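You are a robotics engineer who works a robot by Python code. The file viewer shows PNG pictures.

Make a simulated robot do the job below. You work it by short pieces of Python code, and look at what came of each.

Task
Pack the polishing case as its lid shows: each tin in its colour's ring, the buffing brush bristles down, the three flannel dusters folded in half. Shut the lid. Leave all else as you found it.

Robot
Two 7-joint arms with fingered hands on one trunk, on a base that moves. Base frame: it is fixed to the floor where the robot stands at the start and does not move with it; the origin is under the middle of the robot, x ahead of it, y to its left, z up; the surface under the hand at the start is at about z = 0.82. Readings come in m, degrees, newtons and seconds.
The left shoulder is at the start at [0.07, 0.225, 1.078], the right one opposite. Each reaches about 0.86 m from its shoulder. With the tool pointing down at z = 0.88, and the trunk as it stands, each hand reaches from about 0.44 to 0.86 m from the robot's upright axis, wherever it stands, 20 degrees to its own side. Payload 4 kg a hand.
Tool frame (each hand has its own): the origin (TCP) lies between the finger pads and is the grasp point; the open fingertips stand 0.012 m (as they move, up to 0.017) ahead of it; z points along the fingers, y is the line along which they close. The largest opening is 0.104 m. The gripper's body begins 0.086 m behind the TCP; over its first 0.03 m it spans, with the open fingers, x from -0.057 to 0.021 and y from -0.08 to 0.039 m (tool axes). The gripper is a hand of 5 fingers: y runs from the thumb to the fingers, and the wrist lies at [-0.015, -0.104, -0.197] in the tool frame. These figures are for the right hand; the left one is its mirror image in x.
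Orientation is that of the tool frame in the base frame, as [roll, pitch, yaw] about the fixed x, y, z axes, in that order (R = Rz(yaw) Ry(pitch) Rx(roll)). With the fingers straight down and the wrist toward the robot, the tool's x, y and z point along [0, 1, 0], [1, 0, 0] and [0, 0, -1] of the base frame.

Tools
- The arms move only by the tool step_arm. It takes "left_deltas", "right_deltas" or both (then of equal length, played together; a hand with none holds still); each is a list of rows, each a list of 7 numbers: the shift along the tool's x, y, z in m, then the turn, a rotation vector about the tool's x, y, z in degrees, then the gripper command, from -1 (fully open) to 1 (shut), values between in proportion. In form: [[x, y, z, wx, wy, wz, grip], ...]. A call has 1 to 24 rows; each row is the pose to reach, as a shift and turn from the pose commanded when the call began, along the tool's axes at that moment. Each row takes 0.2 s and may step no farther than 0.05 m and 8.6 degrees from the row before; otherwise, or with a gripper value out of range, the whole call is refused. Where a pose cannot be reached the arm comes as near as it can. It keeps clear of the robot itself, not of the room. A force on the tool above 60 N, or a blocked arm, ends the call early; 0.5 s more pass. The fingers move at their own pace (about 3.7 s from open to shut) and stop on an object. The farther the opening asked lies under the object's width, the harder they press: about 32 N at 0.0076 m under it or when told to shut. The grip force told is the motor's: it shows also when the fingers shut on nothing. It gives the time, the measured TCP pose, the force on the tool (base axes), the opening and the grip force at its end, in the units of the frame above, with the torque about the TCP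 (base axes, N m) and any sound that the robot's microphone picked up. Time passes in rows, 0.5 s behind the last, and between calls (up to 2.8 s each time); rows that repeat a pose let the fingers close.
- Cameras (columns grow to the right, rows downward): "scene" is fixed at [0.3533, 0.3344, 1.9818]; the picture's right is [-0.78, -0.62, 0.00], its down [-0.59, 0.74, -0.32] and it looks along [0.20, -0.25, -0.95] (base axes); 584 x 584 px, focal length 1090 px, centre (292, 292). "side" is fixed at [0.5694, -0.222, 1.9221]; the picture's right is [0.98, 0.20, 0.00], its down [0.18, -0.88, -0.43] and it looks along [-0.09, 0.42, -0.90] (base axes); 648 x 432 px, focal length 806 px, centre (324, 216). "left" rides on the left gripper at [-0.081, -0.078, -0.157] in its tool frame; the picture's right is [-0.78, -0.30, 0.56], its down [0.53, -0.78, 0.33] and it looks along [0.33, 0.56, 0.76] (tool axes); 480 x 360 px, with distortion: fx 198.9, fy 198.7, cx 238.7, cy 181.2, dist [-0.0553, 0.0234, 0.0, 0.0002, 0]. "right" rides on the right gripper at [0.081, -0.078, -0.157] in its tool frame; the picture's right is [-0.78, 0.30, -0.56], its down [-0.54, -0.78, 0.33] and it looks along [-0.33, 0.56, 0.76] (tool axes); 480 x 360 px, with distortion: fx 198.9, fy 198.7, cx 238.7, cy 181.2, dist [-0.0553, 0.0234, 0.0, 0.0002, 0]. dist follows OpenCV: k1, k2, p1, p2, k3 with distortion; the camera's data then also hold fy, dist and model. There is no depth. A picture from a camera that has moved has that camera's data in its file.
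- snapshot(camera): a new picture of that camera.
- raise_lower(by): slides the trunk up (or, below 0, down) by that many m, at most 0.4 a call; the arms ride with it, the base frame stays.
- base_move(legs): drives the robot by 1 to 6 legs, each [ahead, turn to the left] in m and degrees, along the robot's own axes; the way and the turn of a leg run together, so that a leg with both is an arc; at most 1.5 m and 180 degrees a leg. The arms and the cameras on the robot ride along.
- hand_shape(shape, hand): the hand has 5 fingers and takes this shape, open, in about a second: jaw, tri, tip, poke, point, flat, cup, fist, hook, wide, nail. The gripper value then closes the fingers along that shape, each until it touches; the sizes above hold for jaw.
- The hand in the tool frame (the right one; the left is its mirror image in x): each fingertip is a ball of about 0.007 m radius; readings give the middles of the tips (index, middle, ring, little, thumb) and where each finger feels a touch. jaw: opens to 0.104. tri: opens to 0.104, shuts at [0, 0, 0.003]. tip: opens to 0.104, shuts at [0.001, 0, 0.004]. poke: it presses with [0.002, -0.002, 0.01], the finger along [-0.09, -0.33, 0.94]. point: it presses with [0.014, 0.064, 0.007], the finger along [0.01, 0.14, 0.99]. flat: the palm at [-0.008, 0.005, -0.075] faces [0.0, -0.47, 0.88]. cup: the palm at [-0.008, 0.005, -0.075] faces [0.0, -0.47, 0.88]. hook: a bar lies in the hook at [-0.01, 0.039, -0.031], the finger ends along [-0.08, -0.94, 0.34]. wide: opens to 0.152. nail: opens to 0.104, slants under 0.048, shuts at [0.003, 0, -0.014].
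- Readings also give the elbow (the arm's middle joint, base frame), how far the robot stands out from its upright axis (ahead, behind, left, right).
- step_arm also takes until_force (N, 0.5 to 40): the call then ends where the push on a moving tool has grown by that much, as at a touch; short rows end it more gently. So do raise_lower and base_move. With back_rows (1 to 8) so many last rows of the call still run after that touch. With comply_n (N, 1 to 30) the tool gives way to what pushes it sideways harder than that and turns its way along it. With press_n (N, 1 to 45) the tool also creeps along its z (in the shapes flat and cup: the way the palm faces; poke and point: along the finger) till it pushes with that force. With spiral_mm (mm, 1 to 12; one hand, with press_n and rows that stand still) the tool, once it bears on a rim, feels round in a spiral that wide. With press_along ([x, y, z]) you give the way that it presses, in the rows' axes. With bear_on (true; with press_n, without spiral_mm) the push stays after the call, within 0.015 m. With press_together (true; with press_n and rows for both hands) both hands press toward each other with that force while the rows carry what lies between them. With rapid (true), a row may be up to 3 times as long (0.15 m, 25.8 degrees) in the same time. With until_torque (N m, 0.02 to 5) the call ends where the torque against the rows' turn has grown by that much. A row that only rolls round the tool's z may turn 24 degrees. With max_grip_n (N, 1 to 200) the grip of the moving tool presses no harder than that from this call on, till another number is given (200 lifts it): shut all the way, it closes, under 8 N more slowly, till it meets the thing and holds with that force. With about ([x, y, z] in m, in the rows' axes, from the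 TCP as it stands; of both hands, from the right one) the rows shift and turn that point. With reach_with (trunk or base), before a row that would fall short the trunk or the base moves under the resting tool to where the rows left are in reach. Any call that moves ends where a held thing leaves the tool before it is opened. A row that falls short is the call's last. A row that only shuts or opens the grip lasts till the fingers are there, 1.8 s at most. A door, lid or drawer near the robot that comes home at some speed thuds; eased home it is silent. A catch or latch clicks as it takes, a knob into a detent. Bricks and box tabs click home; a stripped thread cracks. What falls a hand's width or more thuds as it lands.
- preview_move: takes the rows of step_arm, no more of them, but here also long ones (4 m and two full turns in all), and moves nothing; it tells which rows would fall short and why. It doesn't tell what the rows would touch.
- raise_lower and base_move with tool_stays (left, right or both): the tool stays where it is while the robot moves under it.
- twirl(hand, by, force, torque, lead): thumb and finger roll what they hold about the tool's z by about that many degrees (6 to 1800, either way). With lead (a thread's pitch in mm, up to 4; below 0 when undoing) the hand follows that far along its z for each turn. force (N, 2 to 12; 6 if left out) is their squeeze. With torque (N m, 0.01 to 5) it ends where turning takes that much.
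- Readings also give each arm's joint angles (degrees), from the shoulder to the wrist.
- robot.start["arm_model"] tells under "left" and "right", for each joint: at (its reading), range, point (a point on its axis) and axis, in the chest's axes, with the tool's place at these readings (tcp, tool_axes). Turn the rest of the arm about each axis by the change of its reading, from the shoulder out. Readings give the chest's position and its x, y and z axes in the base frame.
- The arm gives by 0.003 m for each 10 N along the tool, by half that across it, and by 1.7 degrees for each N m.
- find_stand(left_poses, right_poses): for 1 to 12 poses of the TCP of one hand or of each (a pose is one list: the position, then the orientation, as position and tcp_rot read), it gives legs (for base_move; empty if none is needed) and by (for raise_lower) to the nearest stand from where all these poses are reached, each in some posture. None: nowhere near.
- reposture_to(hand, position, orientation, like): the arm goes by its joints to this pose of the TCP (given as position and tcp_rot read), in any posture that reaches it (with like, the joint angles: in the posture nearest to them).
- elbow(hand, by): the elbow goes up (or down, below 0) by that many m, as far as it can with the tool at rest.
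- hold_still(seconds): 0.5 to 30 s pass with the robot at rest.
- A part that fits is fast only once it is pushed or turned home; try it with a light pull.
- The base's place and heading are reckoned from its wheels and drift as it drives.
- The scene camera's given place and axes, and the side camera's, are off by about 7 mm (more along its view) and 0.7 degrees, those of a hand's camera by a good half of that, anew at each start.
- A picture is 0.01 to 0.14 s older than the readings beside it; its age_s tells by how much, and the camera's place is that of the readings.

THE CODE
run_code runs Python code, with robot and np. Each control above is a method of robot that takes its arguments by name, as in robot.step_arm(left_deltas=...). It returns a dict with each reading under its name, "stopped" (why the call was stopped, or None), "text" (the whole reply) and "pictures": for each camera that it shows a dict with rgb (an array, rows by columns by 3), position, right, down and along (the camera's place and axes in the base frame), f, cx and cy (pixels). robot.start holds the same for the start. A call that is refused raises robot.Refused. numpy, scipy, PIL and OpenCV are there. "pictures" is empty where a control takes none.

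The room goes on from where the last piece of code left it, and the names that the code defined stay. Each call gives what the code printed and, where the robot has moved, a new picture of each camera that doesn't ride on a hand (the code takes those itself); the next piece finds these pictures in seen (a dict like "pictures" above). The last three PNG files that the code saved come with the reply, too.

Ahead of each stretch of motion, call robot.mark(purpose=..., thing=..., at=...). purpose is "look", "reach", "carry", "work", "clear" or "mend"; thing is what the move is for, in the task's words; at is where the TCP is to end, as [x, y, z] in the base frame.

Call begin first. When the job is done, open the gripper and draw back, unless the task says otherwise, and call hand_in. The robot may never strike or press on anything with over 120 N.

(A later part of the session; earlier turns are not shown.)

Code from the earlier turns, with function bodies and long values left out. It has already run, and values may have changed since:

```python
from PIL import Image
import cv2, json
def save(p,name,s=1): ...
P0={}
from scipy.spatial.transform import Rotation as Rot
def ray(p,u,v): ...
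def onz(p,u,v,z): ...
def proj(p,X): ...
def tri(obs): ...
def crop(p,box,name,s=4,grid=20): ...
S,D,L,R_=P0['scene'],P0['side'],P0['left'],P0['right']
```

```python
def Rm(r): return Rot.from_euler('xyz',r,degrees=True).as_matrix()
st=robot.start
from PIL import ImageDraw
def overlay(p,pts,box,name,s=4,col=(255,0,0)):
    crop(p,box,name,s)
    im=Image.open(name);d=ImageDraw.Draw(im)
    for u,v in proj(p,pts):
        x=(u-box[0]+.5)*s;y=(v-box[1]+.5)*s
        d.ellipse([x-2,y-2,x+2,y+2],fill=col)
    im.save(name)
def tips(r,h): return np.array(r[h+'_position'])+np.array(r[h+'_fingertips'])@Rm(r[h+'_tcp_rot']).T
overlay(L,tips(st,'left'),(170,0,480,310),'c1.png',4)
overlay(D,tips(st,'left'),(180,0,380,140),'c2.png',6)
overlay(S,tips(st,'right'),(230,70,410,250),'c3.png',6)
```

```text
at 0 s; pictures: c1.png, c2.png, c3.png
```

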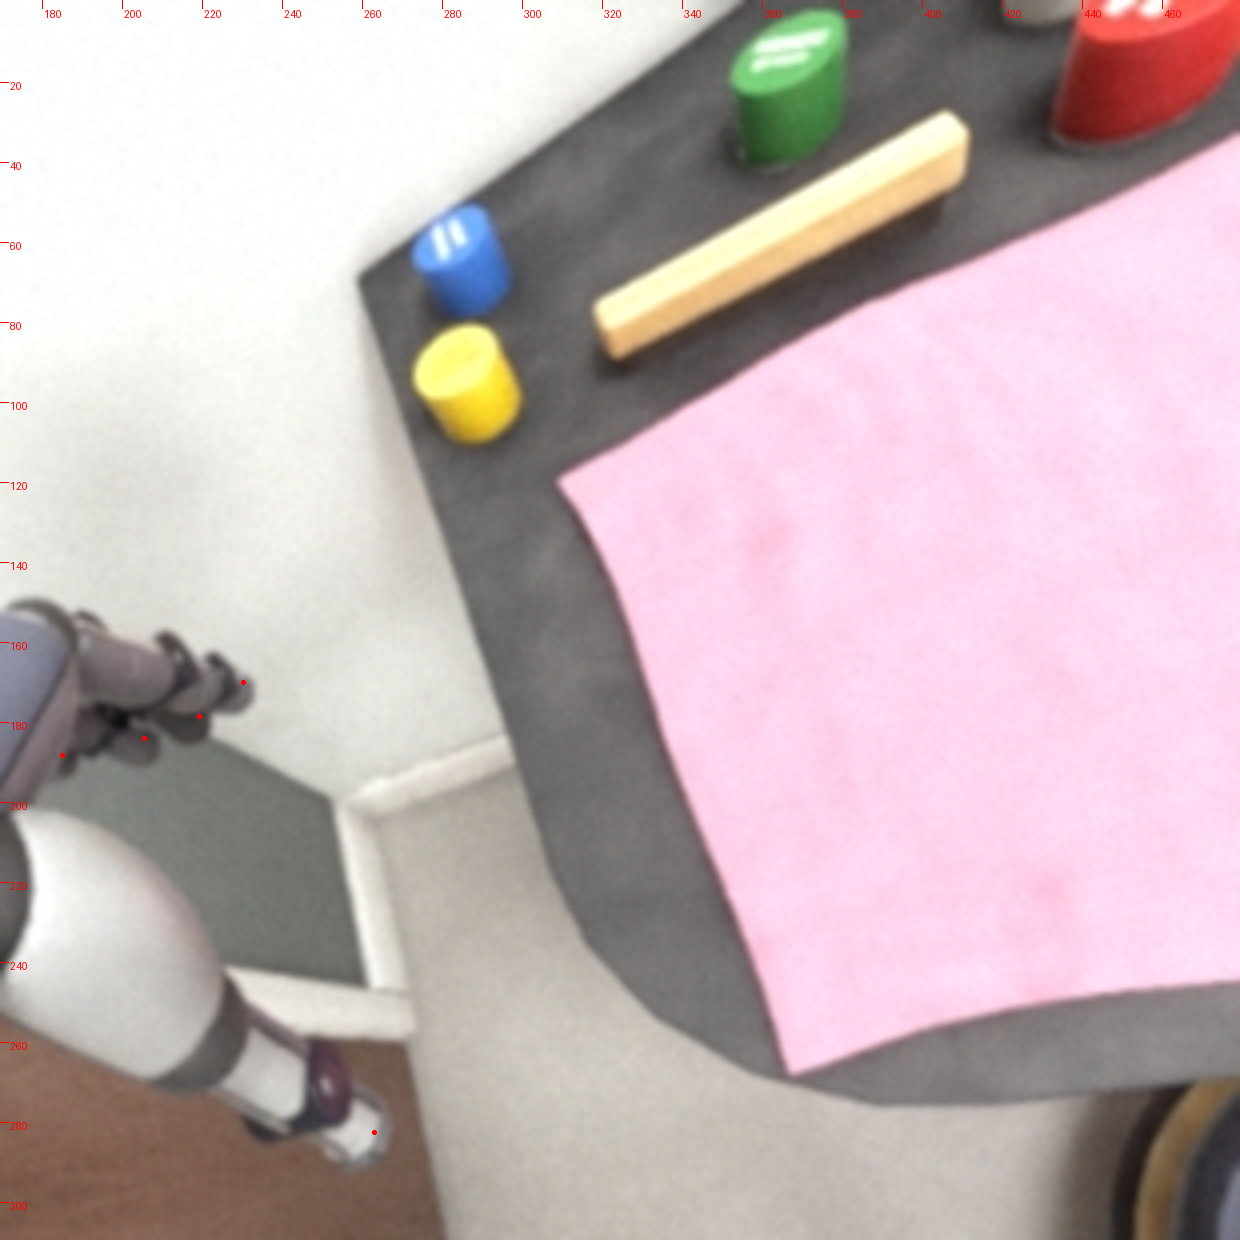

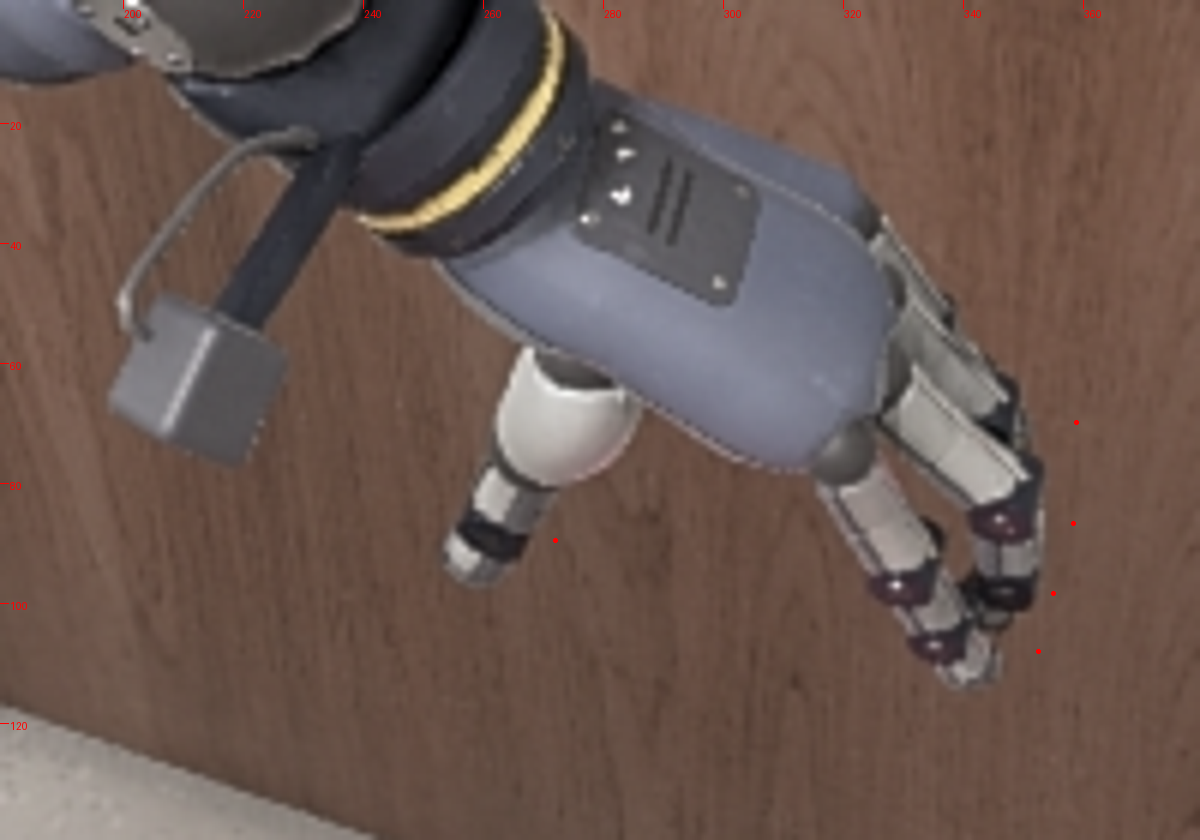

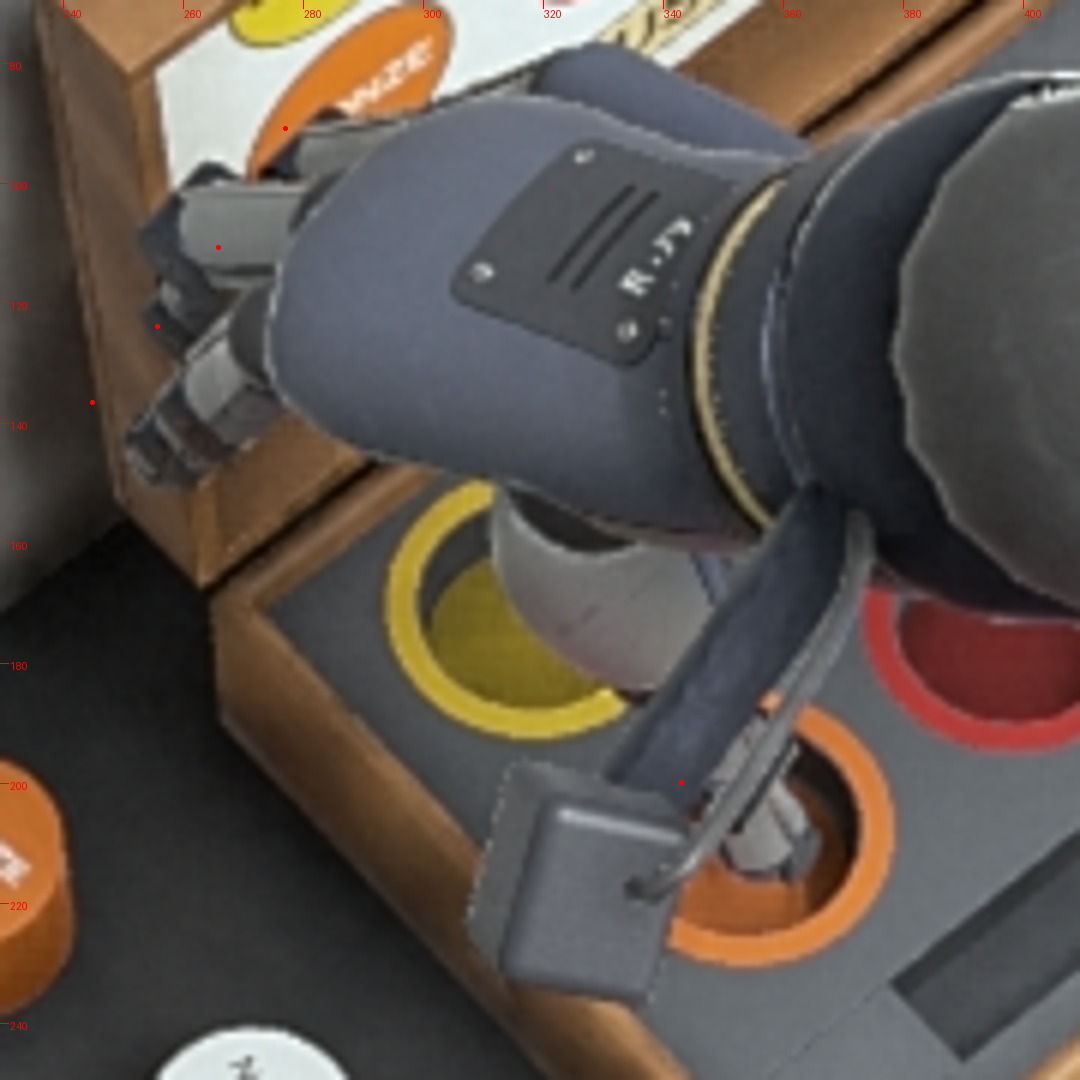

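```python
from scipy.optimize import least_squares
PICS={'S0':('scene',S),'D0':('side',D),'L0':('left',L),'R0':('right',R_)}
OBS=[]  # (pic, name, u, v, sigma)
def add(pic,sig=0.7,**k):
    for n,(u,v) in k.items(): OBS.append((pic,n,u,v,sig))
add('S0',t_orange=(223,211.5),t_white=(271.9,257.8),t_green=(197.5,299),t_red=(299.5,313.5),t_blue=(72.6,366),t_yellow=(103.4,436),
 c_pinkA=(159.3,477.3),c_pinkB=(339.8,333.8),c_creamA=(349.5,322),c_pinkC=(492,514.5),c_creamC=(502.5,499.5),c_creamB=(514.5,192),c_blueA=(523.5,179.5))
add('D0',t_yellow=(443.4,237.2),t_blue=(493.6,269),t_green=(443.6,357.2),c_pinkA=(395.2,242.6),c_pinkC=(167,327.5),c_pinkD=(241.5,183),c_creamC=(163,339.5))
add('R0',t_blue=(42,83),t_green=(114.8,166.8),t_orange=(184,177.8),t_white=(156.8,214.2),t_red=(110.6,245.8),c_pinkB=(103.4,282.8),c_creamA=(117,286.6))
add('L0',t_yellow=(284,90.5),t_blue=(282.5,60),t_green=(367,13),c_pinkA=(309,120.3),c_pinkD=(367.5,269))
add('D0',2,c_tc=(554.4,264.4));add('R0',2,c_tc=(65.4,56.4));add('L0',2,c_tc=(259.3,69.3))
KN={}
for h in ['left','right']:
    for i,t in enumerate(tips(st,h)): KN['k_%s%d'%(h,i)]=t
add('L0',1.2,k_left0=(228,173),k_left1=(216.8,180.5),k_left2=(204.3,186.3),k_left4=(259.5,284.5))
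add('D0',1.5,k_left4=(259,93),k_left0=(341.3,110))
add('S0',2,k_right4=(358,210.8))
add('R0',1.2,k_right0=(245,167.5),k_right1=(257,176.5),k_right2=(269.3,181.8),k_right4=(208.8,283.8))
CAMS=['scene','side','left','right']
CORR={c:np.zeros(6) for c in CAMS}
def fix(p,cam,e=None):
    e=CORR[cam] if e is None else e
    B=np.stack([p['right'],p['down'],p['along']],1)
    u_,_,vt=np.linalg.svd(B);B=u_@vt
    B2=B@Rot.from_rotvec(e[3:]).as_matrix()
    q=dict(p);q['position']=np.array(p['position'])+B@e[:3];q['right'],q['down'],q['along']=B2.T
    return q
ZG={'c':0.822,'t':0.858,'r':0.85}
ZPRI={'c':(0.822,0.006)}
PT={}
def BA(verbose=True):
    names=sorted({o[1] for o in OBS if o[1] not in KN})
    grp=[g for g in ZG if any(n.startswith(g+'_') for n in names)]
    x0=[np.concatenate([CORR[c] for c in CAMS]),[ZG[g] for g in grp]]
    for n in names:
        if n not in PT:
            o=[o for o in OBS if o[1]==n][0]
            PT[n]=onz(fix(PICS[o[0]][1],PICS[o[0]][0]),o[2],o[3],ZG.get(n.split('_')[0],0.86))
        x0.append(PT[n])
    x0=np.concatenate(x0)
    bypic={}
    for o in OBS: bypic.setdefault(o[0],[]).append(o)
    def unpack(x):
        E={c:x[6*i:6*i+6] for i,c in enumerate(CAMS)}
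        Z={g:x[24+i] for i,g in enumerate(grp)}
        X=dict(zip(names,x[24+len(grp):].reshape(-1,3)));X.update(KN)
        return E,Z,X
    def f(x):
        E,Z,X=unpack(x);r=[]
        for k,os_ in bypic.items():
            c,p=PICS[k];q=fix(p,c,E[c])
            r.append(((proj(q,np.array([X[o[1]] for o in os_]))-np.array([o[2:4] for o in os_]))/np.array([[o[4]] for o in os_])).ravel())
        for c in CAMS:
            s=1 if c in('scene','side') else .55
            r.append(E[c]/(s*np.array([.005,.005,.010,.009,.009,.009])))
        for n in names:
            g=n.split('_')[0]
            r.append([(X[n][2]-Z[g])/0.0007 if g in Z else (X[n][2]-.86)/.5])
        for g in grp:
            m,s=ZPRI.get(g,(ZG[g],.1));r.append([(Z[g]-m)/s])
        return np.concatenate(r)
    sol=least_squares(f,x0,x_scale=0.01,loss='soft_l1',f_scale=2)
    E,Z,X=unpack(sol.x);CORR.update(E);ZG.update(Z);PT.update({n:X[n] for n in names})
    cov=np.linalg.inv(sol.jac.T@sol.jac);sd=np.sqrt(np.diag(cov))[24+len(grp):].reshape(-1,3)
    if verbose:
        print('cost',sol.cost,Z)
        for c in CAMS: print(c,E[c][:3],np.degrees(E[c][3:]))
        for n,s in zip(names,sd): print(n,X[n],s)
        for o in OBS:
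            c,p=PICS[o[0]];e=proj(fix(p,c),X[o[1]])[0]-o[2:4]
            if np.abs(e).max()>1.8*o[4]: print('res',o,e)
BA()
```

```text
cost 12.914347017834256 {'c': np.float64(0.8195241902137338), 't': np.float64(0.8558420302041595)}
scene [-0.0025 -0.0018  0.0002] [ 0.3962 -0.5831 -0.5852]
side [ 0.0009 -0.0002  0.002 ] [0.1397 0.8644 0.3059]
left [ 0.0022 -0.0028 -0.0039] [-0.0273  0.1099 -0.0993]
right [0.0017 0.002  0.0053] [-0.1741 -0.0353  0.2568]
c_blueA [ 0.4941 -0.2523  0.8195] [0.0017 0.0025 0.0028]
c_creamA [0.5448 0.0128 0.8194] [0.0012 0.0012 0.0028]
c_creamB [ 0.493  -0.2326  0.8195] [0.0017 0.0024 0.0028]
c_creamC [0.2967 0.0666 0.8197] [0.0013 0.0013 0.0028]
c_pinkA [0.5947 0.2779 0.8197] [0.0014 0.0011 0.0027]
c_pinkB [0.5441 0.0308 0.8195] [0.0012 0.0012 0.0028]
c_pinkC [0.2965 0.0858 0.8194] [0.0013 0.0013 0.0028]
c_pinkD [0.3477 0.3321 0.8195] [0.0011 0.0013 0.0028]
c_tc [0.8297 0.2895 0.8194] [0.0033 0.0024 0.0028]
t_blue [0.7379 0.2485 0.8558] [0.0017 0.0011 0.0024]
t_green [0.6837 0.1068 0.8559] [0.0015 0.001  0.0025]
t_orange [0.7291 0.0104 0.8559] [0.0018 0.0013 0.0025]
t_red [0.5864 0.0498 0.8558] [0.0012 0.0011 0.0025]
t_white [0.651  0.0188 0.8559] [0.0014 0.0012 0.0025]
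t_yellow [0.6612 0.2838 0.8558] [0.0015 0.0011 0.0024]
at 0 s; pictures: none, as the robot has not moved
```

```python
add('S0',1,r_yellow=(317.8,170.5),r_orange=(355,208),r_red=(398.3,171.7),r_s1=(378.3,233.7),r_s2=(390.7,246.7),r_s3=(478.7,176.3),r_s4=(466,163.7))
add('R0',1,r_yellow=(223.8,232.5),r_orange=(205.5,263.8),r_red=(235.5,288),r_green=(263,306.3),r_white=(274.5,275.8),r_s1=(191.3,288.5),r_s2=(183.3,302.5),r_s3=(249.3,345.8),r_s4=(254.3,331.3))
add('S0',1.5,r_inFL=(368,273.5),r_inBL=(273.5,170.5),r_div=(415,64))
add('R0',1.5,r_inFL=(155.5,294.5),r_inBL=(217,205),r_div=(294,271.5))
BA()
Sf,Df,Lf,Rf=[fix(PICS[k][1],PICS[k][0]) for k in ['S0','D0','L0','R0']]
for n,o in dict(
 lidHingeCornerL=[(Sf,263.5,167.5),(Rf,216.5,197)],
 lidTopInner=[(Sf,251,82),(Rf,300,138)],
 lidTopOuter=[(Sf,235.5,66),(Rf,300,138)],
 caseFLbot=[(Sf,366,296.5),(Rf,142,293)],
 bronze=[(Sf,288,86.5),(Rf,274,194)],
 ).items(): print(n,*tri(o))
print('case FL bottom',onz(Sf,366,296.5,.82),'BL bottom',onz(Sf,266.5,189,.82))
print('wall',onz(Sf,30,323.5,.82),onz(Sf,230,170,.82))
def ortho(p,z,xr,yr,name=None,res=0.0006):
    xs=np.arange(xr[1],xr[0],-res);ys=np.arange(yr[1],yr[0],-res)
    Y,X=np.meshgrid(ys,xs);Pts=np.stack([X.ravel(),Y.ravel(),np.full(X.size,z)],1)
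    uv=(proj(p,Pts)-.5).reshape(*X.shape,2).astype(np.float32)
    bad=((Pts-p['position'])@p['along']).reshape(X.shape)<0.02
    uv[bad]=-10
    im=Image.fromarray(cv2.remap(p['rgb'],uv[...,0],uv[...,1],cv2.INTER_CUBIC))
    d=ImageDraw.Draw(im);g=0.05 if res>0.0004 else 0.02
    for x in np.arange(np.ceil(xr[0]/g)*g,xr[1],g):
        for y in np.arange(np.ceil(yr[0]/g)*g,yr[1],g):
            a,b=(yr[1]-y)/res,(xr[1]-x)/res
            d.line([(a-3,b),(a+3,b)],fill=(0,255,255));d.line([(a,b-3),(a,b+3)],fill=(0,255,255))
        d.text((2,(xr[1]-x)/res-5),'%.2f'%x,fill=(255,0,0))
    for y in np.arange(np.ceil(yr[0]/g)*g,yr[1],g): d.text(((yr[1]-y)/res-12,2),'%.2f'%y,fill=(255,0,0))
    if name: im.save(name)
    return im
ortho(Sf,.82,(.22,.88),(-.5,.4),'c1.png',0.0007)
ortho(Rf,ZG['r'],(.5,.8),(-.5,.05),'c2.png',0.0005)
```

```text
cost 16.621875367401895 {'c': np.float64(0.8197312638997059), 't': np.float64(0.8560761231655001), 'r': np.float64(0.862607104035761)}
scene [-0.0029 -0.0014 -0.0001] [ 0.4205 -0.5576 -0.5909]
side [ 0.0009 -0.0003  0.0019] [0.1387 0.8606 0.305 ]
left [ 0.0022 -0.0028 -0.0041] [-0.0167  0.113  -0.1086]
right [0.0018 0.0021 0.0055] [-0.1577 -0.0612  0.2825]
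c_blueA [ 0.494  -0.2525  0.8197] [0.0016 0.0024 0.0027]
c_creamA [0.5448 0.0128 0.8196] [0.0012 0.0012 0.0027]
c_creamB [ 0.493  -0.2328  0.8197] [0.0015 0.0023 0.0027]
c_creamC [0.2967 0.0666 0.8199] [0.0013 0.0013 0.0027]
c_pinkA [0.5947 0.2779 0.8199] [0.0014 0.0011 0.0026]
c_pinkB [0.5441 0.0308 0.8197] [0.0011 0.0011 0.0027]
c_pinkC [0.2965 0.0857 0.8196] [0.0013 0.0013 0.0027]
c_pinkD [0.3477 0.332  0.8197] [0.0011 0.0013 0.0027]
c_tc [0.8296 0.2894 0.8196] [0.0033 0.0024 0.0027]
r_div [ 0.6733 -0.2734  0.8626] [0.0025 0.0039 0.0044]
r_green [ 0.5913 -0.2141  0.8626] [0.0021 0.0042 0.0044]
r_inBL [ 0.7148 -0.0625  0.8626] [0.0026 0.0025 0.0044]
r_inFL [ 0.5548 -0.0313  0.8626] [0.0016 0.0021 0.0044]
r_orange [ 0.6152 -0.0837  0.8626] [0.0017 0.0023 0.0044]
r_red [ 0.6032 -0.1497  0.8626] [0.0018 0.0028 0.0044]
r_s1 [ 0.576  -0.0759  0.8626] [0.0014 0.0022 0.0044]
r_s2 [ 0.556  -0.0723  0.8626] [0.0013 0.0022 0.0044]
r_s3 [ 0.5311 -0.2026  0.8626] [0.0015 0.0031 0.0044]
r_s4 [ 0.5514 -0.2063  0.8626] [0.0015 0.0031 0.0044]
r_white [ 0.6477 -0.2265  0.8626] [0.0027 0.0045 0.0044]
r_yellow [ 0.6758 -0.094   0.8626] [0.0021 0.0024 0.0044]
t_blue [0.7378 0.2485 0.856 ] [0.0017 0.0011 0.0024]
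t_green [0.6836 0.1068 0.8561] [0.0014 0.001  0.0024]
t_orange [0.7291 0.0104 0.8561] [0.0017 0.0013 0.0025]
t_red [0.5864 0.0497 0.8561] [0.0011 0.0011 0.0025]
t_white [0.651  0.0188 0.8561] [0.0014 0.0012 0.0025]
t_yellow [0.6611 0.2838 0.856 ] [0.0015 0.0011 0.0024]
lidHingeCornerL [ 0.7241 -0.055   0.8688] [0.0009, 0.0009]
lidTopInner [ 0.726  -0.0462  1.0666] [0.002, 0.002]
lidTopOuter [ 0.7563 -0.0607  1.0474] [0.0003, 0.0003]
caseFLbot [ 0.5487 -0.0234  0.8173] [0.0003, 0.0003]
bronze [ 0.7386 -0.1157  0.9512] [0.0018, 0.0018]
case FL bottom [ 0.5483 -0.0222  0.82  ] BL bottom [ 0.72  -0.054  0.82 ]
wall [0.8209 0.2397 0.82  ] [ 0.7689 -0.0458  0.82  ]
at 0 s; pictures: c1.png, c2.png
```

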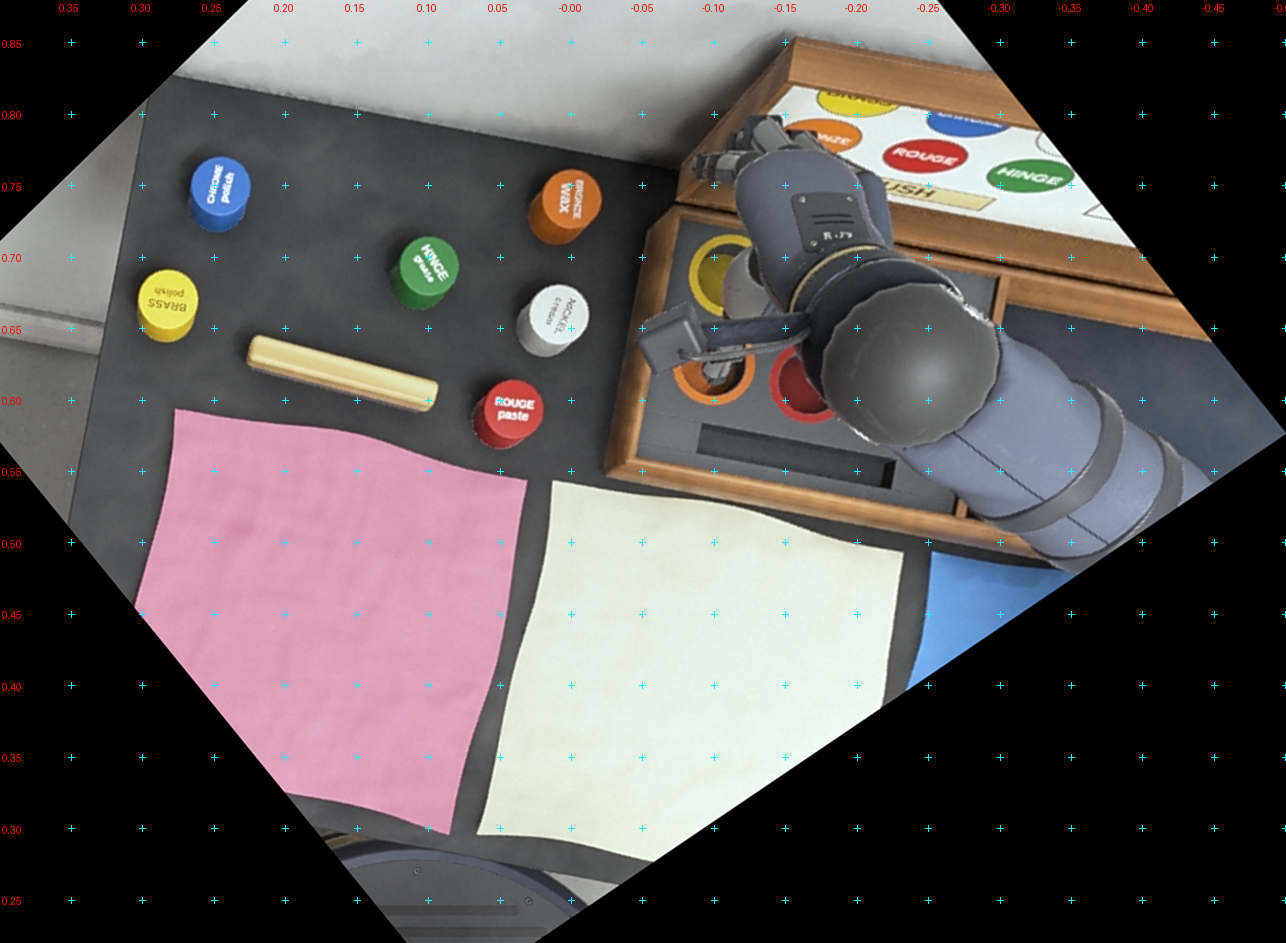

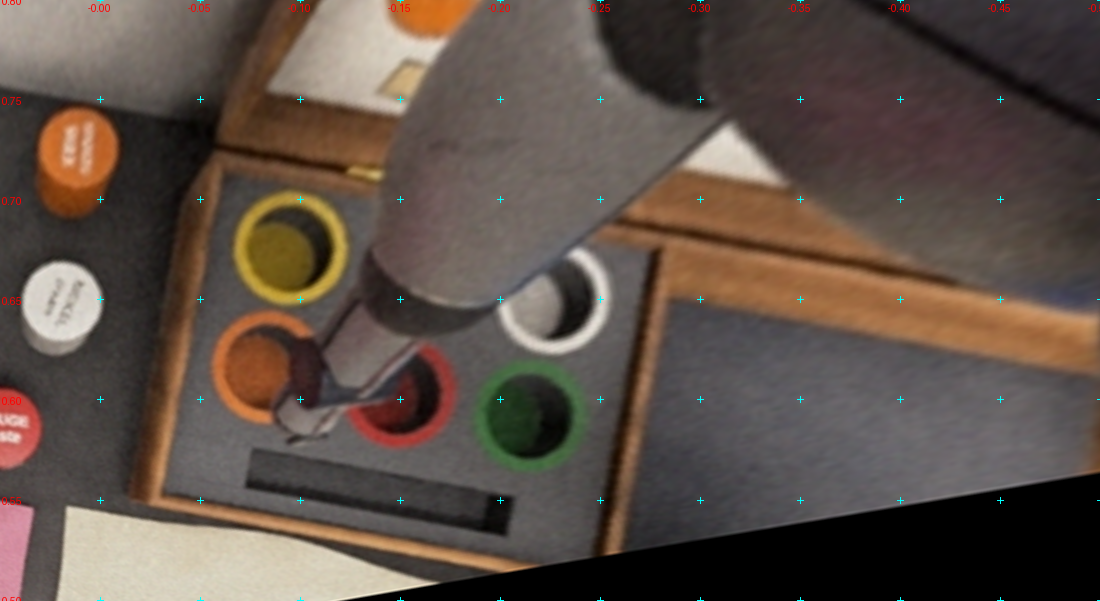

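```python
from scipy.spatial.transform import Slerp
TH=-10.8
def ori(yaw=TH,tilt=0,side=0):
    # yaw: heading of tool y; tilt>0: fingers point forward; side: about the heading
    R0=np.array([[0,1,0],[1,0,0],[0,0,-1.]])
    return Rot.from_euler('z',yaw,degrees=True).as_matrix()@Rot.from_euler('x',side,degrees=True).as_matrix()@Rot.from_euler('y',-tilt,degrees=True).as_matrix()@R0
def G(w): return float(np.clip(1-2*w/0.104,-1,1))
CMD={h:[np.array(st[h+'_position']),Rm(st[h+'_tcp_rot']),-1.0] for h in('left','right')}
LAST=st
def sync(r,hands=('left','right')):
    for h in hands: CMD[h][0]=np.array(r[h+'_position']);CMD[h][1]=Rm(r[h+'_tcp_rot'])
def show(r,hands=('left','right')):
    global LAST
    LAST=r
    print('t',r.get('clock'),'stopped',r.get('stopped'))
    for h in hands:
        print(h,r[h+'_position'],r[h+'_tcp_rot'],'F',r[h+'_wrist_force'],'w',r[h+'_gripper_width'],'gf',r[h+'_grasp_force'],'q',r[h+'_joint angles'],'elb',r[h+'_elbow'])
    for l in r['text'].split('\n'):
        k=l.split(':')[0]
        if k not in r or 'touch' in k or 'sound' in k: print('  >',l)
def path(h,wps,v=0.04,w=7.0,n=None,smooth=0.03,ease=True,start=None):
    # wps: list of (pos,R or None,grip or None); returns dense absolute poses on a rounded path
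    p0,R0,g0=start or CMD[h]
    Ps=[np.array(p0,float)];Rs=[R0];Gs=[g0]
    for p,R,g in wps:
        Ps.append(np.array(p,float));Rs.append(Rs[-1] if R is None else R);Gs.append(Gs[-1] if g is None else g)
    Ps=np.array(Ps);RR=Rot.from_matrix(np.array(Rs))
    seg=[max(np.linalg.norm(Ps[i+1]-Ps[i]),np.degrees((RR[i].inv()*RR[i+1]).magnitude())*v/w,1e-5) for i in range(len(wps))]
    s=np.concatenate([[0],np.cumsum(seg)]);Lt=s[-1]
    if n is None: n=max(2,int(np.ceil(Lt/v*(1.35 if ease else 1))))
    t=np.arange(1,n+1)/n
    if ease:
        a=.25;vm=1/(1-a);t=np.where(t<a,vm*t*t/(2*a),np.where(t>1-a,1-vm*(1-t)**2/(2*a),vm*(t-a/2)))
    sl=Slerp(s,RR);out=[]
    for x in np.clip(t*Lt,0,Lt):
        hw=min(smooth,x,Lt-x);xs=np.linspace(x-hw,x+hw,9)
        p=np.array([np.interp(xs,s,Ps[:,k]).mean() for k in range(3)])
        i=min(max(np.searchsorted(s,x-1e-9),1),len(wps))
        out.append((p,sl([x]).as_matrix()[0],Gs[i]))
    return out
def rows(h,poses):
    p0,R0,_=CMD[h]
    return [[*map(float,R0.T@(p-p0)),*map(float,Rot.from_matrix(R0.T@R).as_rotvec(degrees=True)),float(g)] for p,R,g in poses]
def run(left=None,right=None,quiet=False,**kw):
    d={h:list(x) for h,x in(('left',left),('right',right)) if x is not None}
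    n=max(len(x) for x in d.values())
    for x in d.values(): x+= [x[-1]]*(n-len(x))
    for i in range(0,n,24):
        r=robot.step_arm(**{h+'_deltas':rows(h,x[i:i+24]) for h,x in d.items()},**kw)
        for h,x in d.items():
            CMD[h]=list(x[i:i+24][-1])
        bad=[h for h in d if np.linalg.norm(np.array(r[h+'_position'])-CMD[h][0])>0.004]
        if r['stopped'] or bad or 'press_n' in kw or 'comply_n' in kw:
            if bad: print('off target',{h:np.array(r[h+'_position'])-CMD[h][0] for h in bad})
            sync(r,d.keys())
            if r['stopped'] or bad: break
    if not quiet: show(r,d.keys())
    else: globals()['LAST']=r
    return r
def prev(left=None,right=None):
    d={h:list(x) for h,x in(('left',left),('right',right)) if x is not None}
    n=max(len(x) for x in d.values())
    for x in d.values(): x+= [x[-1]]*(n-len(x))
    idx=np.unique(np.linspace(0,n-1,min(n,24)).round().astype(int))
    r=robot.preview_move(**{h+'_deltas':rows(h,[x[i] for i in idx]) for h,x in d.items()})
    print(r['text']);return r
def hold(h,n,g=None): return [(CMD[h][0].copy(),CMD[h][1].copy(),CMD[h][2] if g is None else g)]*n
def snap(c,key=None):
    p=robot.snapshot(camera=c)['pictures'][c]
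    if key: PICS[key]=(c,p)
    return fix(p,c)
def mark(purpose,thing,at): robot.mark(purpose=purpose,thing=thing,at=[round(float(x),3) for x in at])
mark('reach','white tin',[.651,.019,.852])
r=robot.hand_shape(shape='tri',hand='right');show(r,['right']);print(r['right_fingertips'])
save(snap('right'),'c1.png',2)
prev(right=path('right',[([.63,.0,.95],ori(),G(.06)),([.651,.019,.852],None,None),([.63,.0,.92],None,None),([.62,-.22,.92],None,None),([.648,-.2265,.875],None,None)]))
```

```text
t 0.9 stopped None
right [0.6355, -0.0269, 1.018] [180.0, 0.0, 90.0] F [0.1, 0.0, 0.0] w 0.102 gf 0.1 q [94.4, 16.0, -71.6, 80.4, -122.1, 92.2, -121.4] elb [0.391, -0.298, 1.109]
[[0.0097, 0.0581, 0.0033], [-0.0093, 0.0594, 0.0044], [-0.0253, -0.0082, -0.0498], [-0.0372, -0.008, -0.0565], [0.0003, -0.0591, 0.0022]]
every row is in reach
right fingertips at the last pose, as now bent (base frame): [[0.707, -0.229, 0.872], [0.704, -0.247, 0.871], [0.635, -0.25, 0.925], [0.633, -0.262, 0.931], [0.59, -0.216, 0.873]]
at 1 s; pictures: scene, side, c1.png
```

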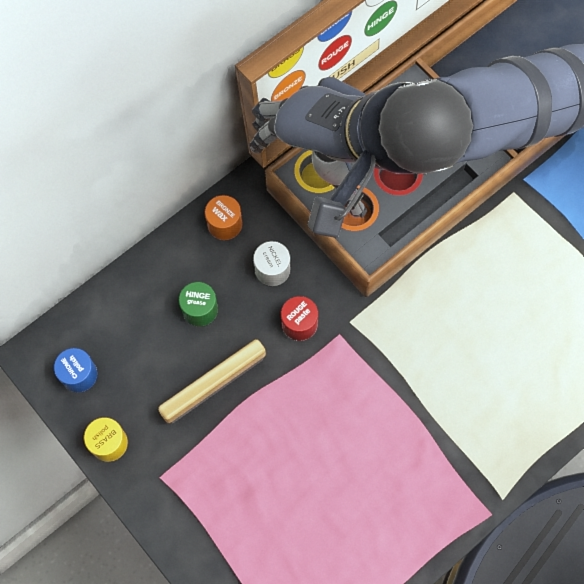

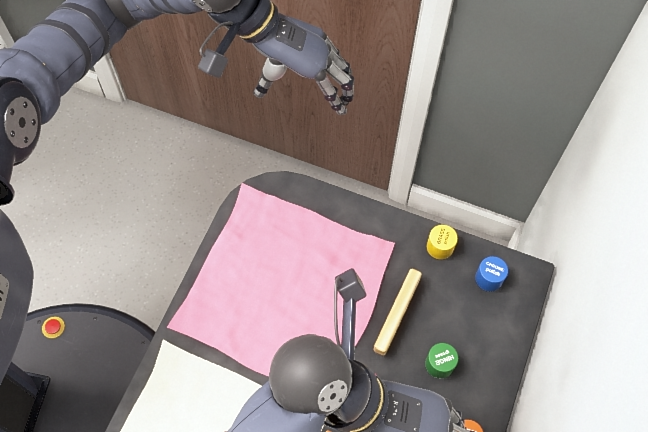

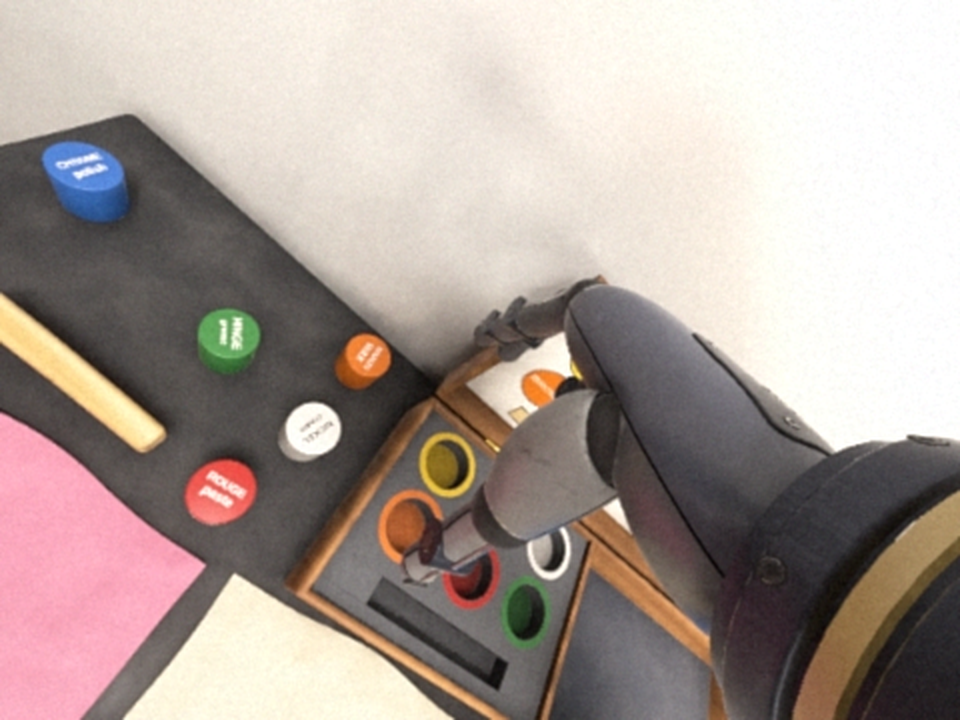

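```python
mark('reach','white tin',[.651,.019,.852])
r=run(right=path('right',[([.64,.012,.96],ori(),G(.062)),([.651,.019,.895],None,None)],n=9))
print(r['right_fingertips'])
R1=snap('right','R1');S1=snap('scene','S1');D1=snap('side','D1')
overlay(R1,np.vstack([tips(r,'right')]+[PT[k] for k in PT if k[0] in 'tr']),(60,80,440,360),'c1.png',3)
overlay(S1,np.vstack([tips(r,'right')]+[PT[k] for k in PT if k[0] in 'tr']),(200,0,584,340),'c2.png',3)
```

```text
t 3.1 stopped None
right [0.651, 0.0194, 0.8944] [-179.8, 0.0, 79.2] F [-0.1, -0.6, 0.2] w 0.0605 gf 0.1 q [85.9, 7.3, -81.0, 73.3, -132.0, 87.4, -105.3] elb [0.399, -0.247, 1.057]
[[0.0092, 0.0374, 0.0035], [-0.0092, 0.0379, 0.0035], [-0.0255, -0.0067, -0.0551], [-0.0351, -0.0077, -0.0609], [-0.0002, -0.038, 0.0031]]
at 3 s; pictures: scene, side, c1.png, c2.png
```

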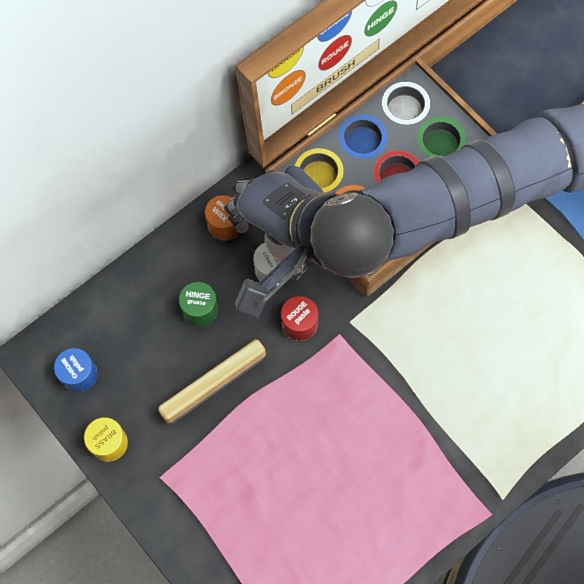

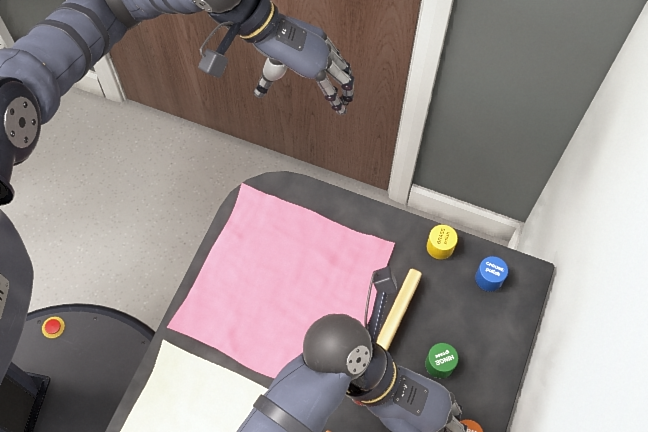

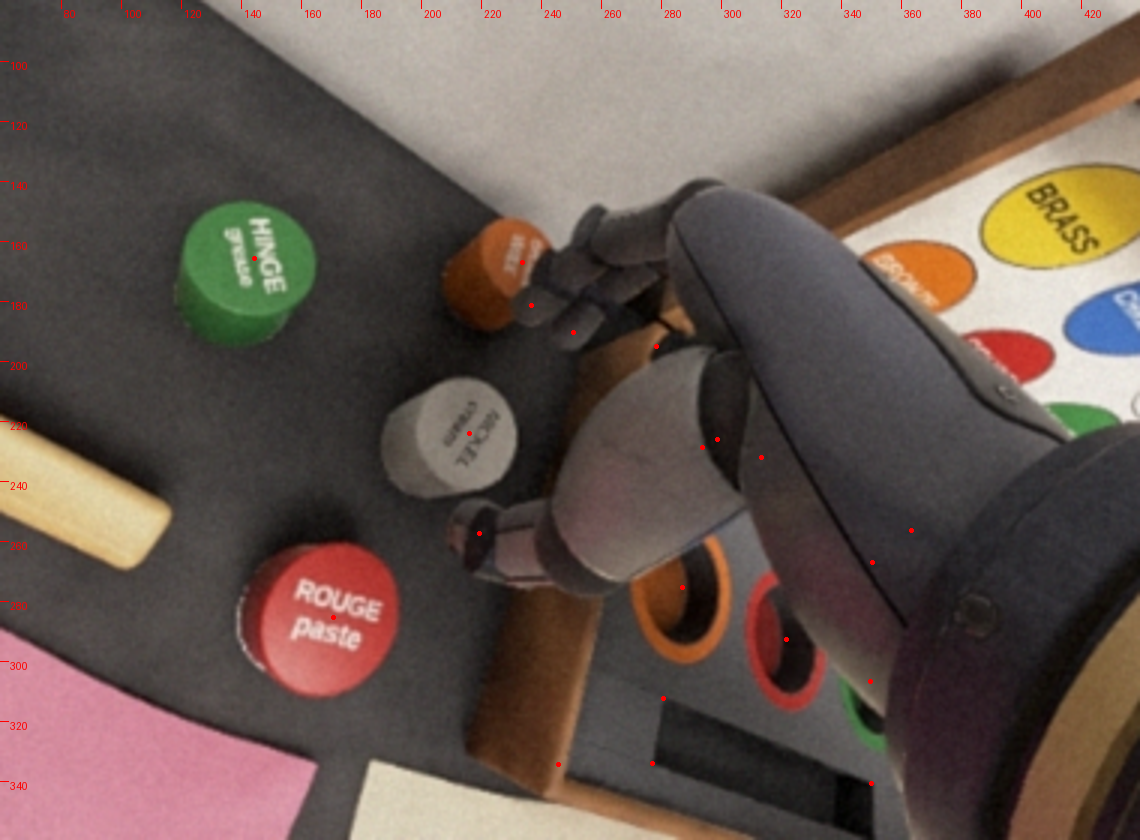

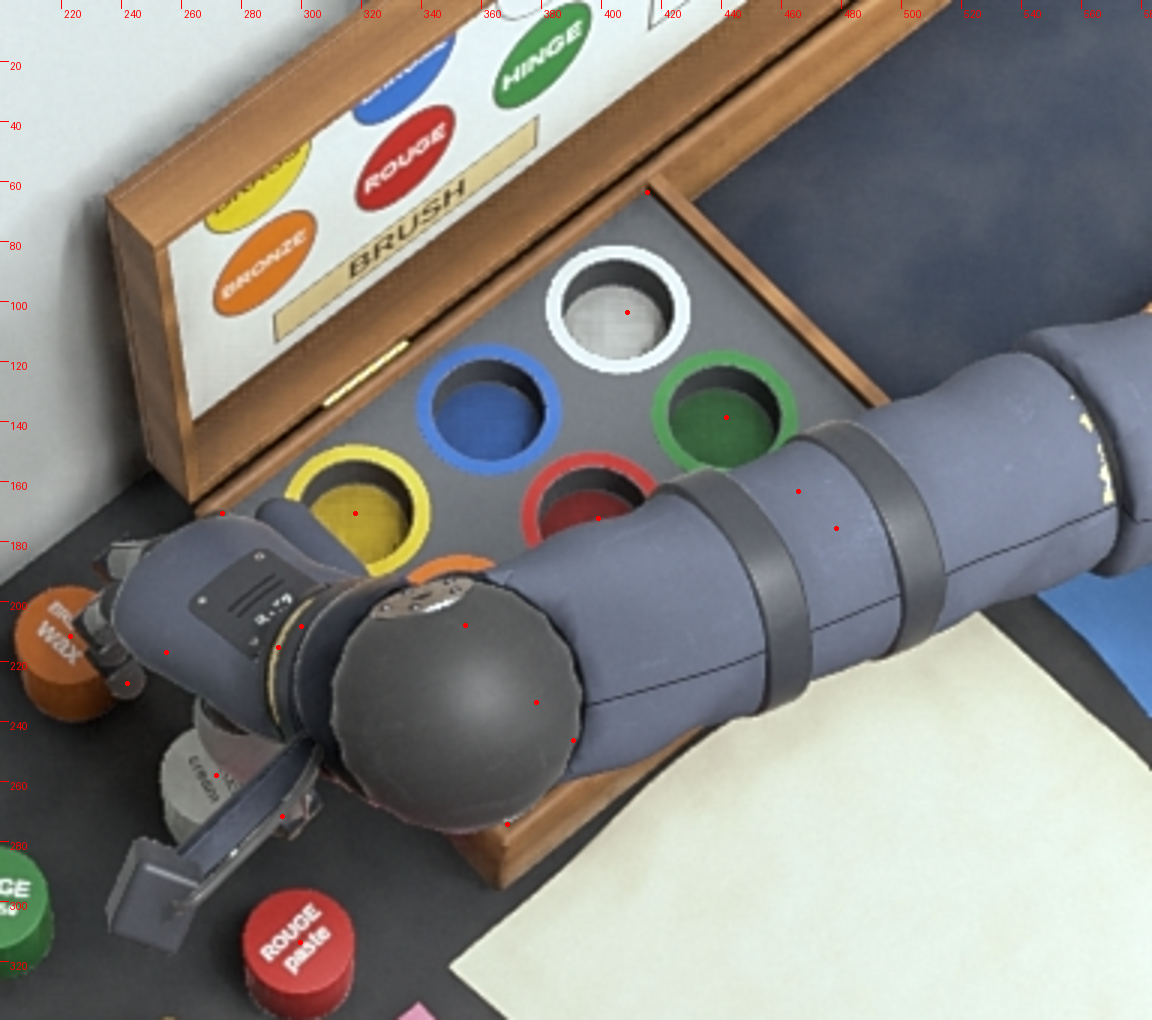

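```python
from scipy.ndimage import map_coordinates,gaussian_filter1d
def fitcirc(p,c,rad,band=0.003,fixr=False,it=3):
    c=np.array(c,float);img=p['rgb'].astype(float)
    for k in range(it):
        a=np.linspace(0,2*np.pi,72,endpoint=False);rs=np.arange(-band-.001,band+.001,0.0001)+rad
        Pts=c+np.stack([np.outer(np.cos(a),rs),np.outer(np.sin(a),rs),np.zeros((72,len(rs)))],-1)
        uv=proj(p,Pts.reshape(-1,3))-.5
        v=np.stack([map_coordinates(img[...,j],[uv[:,1],uv[:,0]],order=1,mode='nearest') for j in range(3)],-1).reshape(72,-1,3)
        g=np.linalg.norm(gaussian_filter1d(v,4,axis=1,order=1),axis=-1)[:,10:-10]
        j=g.argmax(1);ok=(j>0)&(j<g.shape[1]-1)&(g.max(1)>0.25*np.percentile(g.max(1),70))
        E=Pts[np.arange(72),j+10][ok][:,:2]
        s=least_squares(lambda x:np.concatenate([np.linalg.norm(E-x[:2],axis=1)-x[2],[(x[2]-rad)*(30 if fixr else 0)]]),[c[0],c[1],rad],loss='cauchy',f_scale=0.0003,x_scale=.001)
        c[:2]=s.x[:2];rad=s.x[2];band=max(band*.6,.0015)
    return c,rad,int((np.abs(s.fun[:-1])<0.0005).sum())
def F(k): return fix(PICS[k][1],PICS[k][0])
def setobs(pic,n,u,v,sig):
    OBS[:]=[o for o in OBS if not(o[0]==pic and o[1]==n)];OBS.append((pic,n,float(u),float(v),sig))
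def auto(pic,names,sig=0.4,store=True,minin=30,band=0.003):
    p=F(pic)
    for n in names:
        c,rad,k=fitcirc(p,PT[n],0.02 if n[0]=='t' else 0.0285,band=band)
        print(pic,n,c,round(rad,4),k,'d',(c-PT[n])[:2]*1000)
        if store and k>=minin: setobs(pic,n,*proj(p,c)[0],sig)
PT['r_blue']=onz(S1,363,136.5,ZG['r']);PT['r_white']=onz(S1,406,103,ZG['r'])
T6=['t_'+c for c in['yellow','blue','white','orange','red','green']];R6=['r_'+c[2:] for c in T6]
auto('S0',T6+['r_yellow','r_orange','r_red']);auto('S1',['r_yellow','r_blue','r_white','r_green','r_red'])
auto('D0',['t_yellow','t_blue','t_green']);auto('R0',T6[1:]+['r_yellow','r_orange','r_red','r_green','r_white'],.5)
auto('R1',['t_green','t_white','t_red','t_orange','r_orange','r_red'],.5);auto('L0',['t_yellow','t_blue','t_green'],.6)
add('R1',1,c_pinkB=(166.3,335),c_creamA=(183.3,333.3),r_s1=(280.7,312.7),r_s2=(278,335),r_s4=(351,341))
OBS[:]=[o for o in OBS if o[1] not in('r_inFL','r_inBL','r_div')]
BA()
```

```text
S0 t_yellow [0.661  0.2842 0.856 ] 0.0201 69 d [-0.1209  0.4449]
S0 t_blue [0.7377 0.2485 0.856 ] 0.02 70 d [-0.0988  0.0084]
S0 t_white [0.6507 0.019  0.8561] 0.0201 69 d [-0.3193  0.1834]
S0 t_orange [0.729  0.0104 0.8561] 0.02 67 d [-0.034   0.0314]
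S0 t_red [0.5863 0.0498 0.8561] 0.02 65 d [-0.0752  0.023 ]
S0 t_green [0.6836 0.1072 0.8561] 0.0199 71 d [-0.048  0.4  ]
S0 r_yellow [ 0.675  -0.0946  0.8626] 0.0278 41 d [-0.7655 -0.5913]
S0 r_orange [ 0.616  -0.0835  0.8626] 0.0279 41 d [0.808  0.2318]
S0 r_red [ 0.6036 -0.1487  0.8626] 0.0275 42 d [0.3412 0.9314]
S1 r_yellow [ 0.6751 -0.0948  0.8626] 0.0278 49 d [-0.6746 -0.7492]
S1 r_blue [ 0.6628 -0.16    0.8626] 0.0278 70 d [ 0.0875 -0.2246]
S1 r_white [ 0.6505 -0.2253  0.8626] 0.0279 72 d [-0.0668 -0.1337]
S1 r_green [ 0.5909 -0.2141  0.8626] 0.0276 48 d [-0.3365  0.0285]
S1 r_red [ 0.6035 -0.1487  0.8626] 0.0275 34 d [0.2419 1.0051]
D0 t_yellow [0.6612 0.2837 0.856 ] 0.0201 63 d [ 0.0585 -0.0307]
D0 t_blue [0.738 0.248 0.856] 0.02 61 d [ 0.2319 -0.4898]
D0 t_green [0.6835 0.1067 0.8561] 0.02 68 d [-0.0708 -0.0325]
R0 t_blue [0.7379 0.2476 0.856 ] 0.02 60 d [ 0.0807 -0.8979]
R0 t_white [0.6513 0.0186 0.8561] 0.0202 65 d [ 0.2782 -0.1942]
R0 t_orange [0.7296 0.0102 0.8561] 0.0202 60 d [ 0.5441 -0.1784]
R0 t_red [0.5868 0.0493 0.8561] 0.0199 62 d [ 0.4826 -0.468 ]
R0 t_green [0.6838 0.1063 0.8561] 0.0199 63 d [ 0.1918 -0.4362]
R0 r_yellow [ 0.676  -0.0951  0.8626] 0.028 57 d [ 0.155  -1.0501]
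R0 r_orange [ 0.6165 -0.084   0.8626] 0.028 49 d [ 1.2982 -0.3303]
R0 r_red [ 0.6051 -0.1493  0.8626] 0.0285 43 d [1.8387 0.4027]
R0 r_green [ 0.5921 -0.2151  0.8626] 0.028 35 d [ 0.7871 -1.0651]
R0 r_white [ 0.6514 -0.2263  0.8626] 0.028 39 d [ 0.8444 -1.1544]
R1 t_green [0.6835 0.1065 0.8561] 0.0199 69 d [-0.082  -0.2254]
R1 t_white [0.6509 0.0184 0.8561] 0.0201 59 d [-0.111 -0.465]
R1 t_red [0.5862 0.049  0.8561] 0.0197 69 d [-0.1618 -0.7384]
R1 t_orange [0.7296 0.0103 0.8561] 0.0196 38 d [ 0.5588 -0.1444]
R1 r_orange [ 0.6159 -0.0853  0.8626] 0.0281 41 d [ 0.7724 -1.5703]
R1 r_red [ 0.6035 -0.1513  0.8626] 0.028 39 d [ 0.2558 -1.6175]
L0 t_yellow [0.6608 0.2842 0.856 ] 0.0208 31 d [-0.2872  0.4491]
L0 t_blue [0.7378 0.2482 0.856 ] 0.0206 25 d [-0.0424 -0.2186]
L0 t_green [0.6833 0.1071 0.8561] 0.0201 35 d [-0.289   0.3358]
cost 15.3361953803227 {'c': np.float64(0.821733472134826), 't': np.float64(0.8570157573673024), 'r': np.float64(0.8651472357034556)}
scene [-0.0019 -0.0022  0.0015] [ 0.3827 -0.6108 -0.6345]
side [ 0.0018 -0.0001  0.0034] [0.1694 0.8066 0.2653]
left [ 0.0021 -0.0028 -0.0044] [ 0.0162  0.1455 -0.1536]
right [0.0021 0.0015 0.0048] [-0.2787 -0.2033  0.286 ]
c_blueA [ 0.4943 -0.2511  0.8217] [0.0014 0.0019 0.0019]
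c_creamA [0.5444 0.0137 0.8216] [0.0008 0.001  0.0019]
c_creamB [ 0.4932 -0.2315  0.8217] [0.0013 0.0018 0.0019]
c_creamC [0.2972 0.0666 0.8219] [0.0011 0.0012 0.0019]
c_pinkA [0.5941 0.2776 0.8218] [0.0011 0.0009 0.0019]
c_pinkB [0.5433 0.0315 0.8219] [0.0008 0.001  0.0019]
c_pinkC [0.297  0.0857 0.8216] [0.0011 0.0012 0.0019]
c_pinkD [0.3477 0.3315 0.8217] [0.0011 0.0011 0.0019]
c_tc [0.8281 0.2892 0.8216] [0.0028 0.0023 0.0019]
r_blue [ 0.6622 -0.1586  0.8651] [0.0011 0.0013 0.0016]
r_green [ 0.5908 -0.2125  0.8651] [0.0011 0.0014 0.0016]
r_orange [ 0.6154 -0.0824  0.8652] [0.0008 0.0011 0.0015]
r_red [ 0.6032 -0.1473  0.8653] [0.0009 0.0012 0.0015]
r_s1 [ 0.5755 -0.0744  0.865 ] [0.001  0.0013 0.0016]
r_s2 [ 0.5554 -0.0711  0.8652] [0.0009 0.0013 0.0016]
r_s3 [ 0.5308 -0.2009  0.8651] [0.0013 0.0017 0.0016]
r_s4 [ 0.5511 -0.2045  0.8651] [0.0012 0.0017 0.0016]
r_white [ 0.65   -0.2235  0.8652] [0.0011 0.0015 0.0016]
r_yellow [ 0.6744 -0.0935  0.8651] [0.0009 0.0011 0.0016]
t_blue [0.7372 0.2483 0.8568] [0.0011 0.0008 0.0017]
t_green [0.6831 0.1072 0.8571] [0.0009 0.0008 0.0017]
t_orange [0.7287 0.0109 0.857 ] [0.001  0.001  0.0017]
t_red [0.586  0.0499 0.8571] [0.0007 0.0008 0.0017]
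t_white [0.6504 0.0193 0.8571] [0.0008 0.0009 0.0017]
t_yellow [0.6605 0.2839 0.8569] [0.001  0.0008 0.0017]
at 3 s; pictures: none, as the robot has not moved
```

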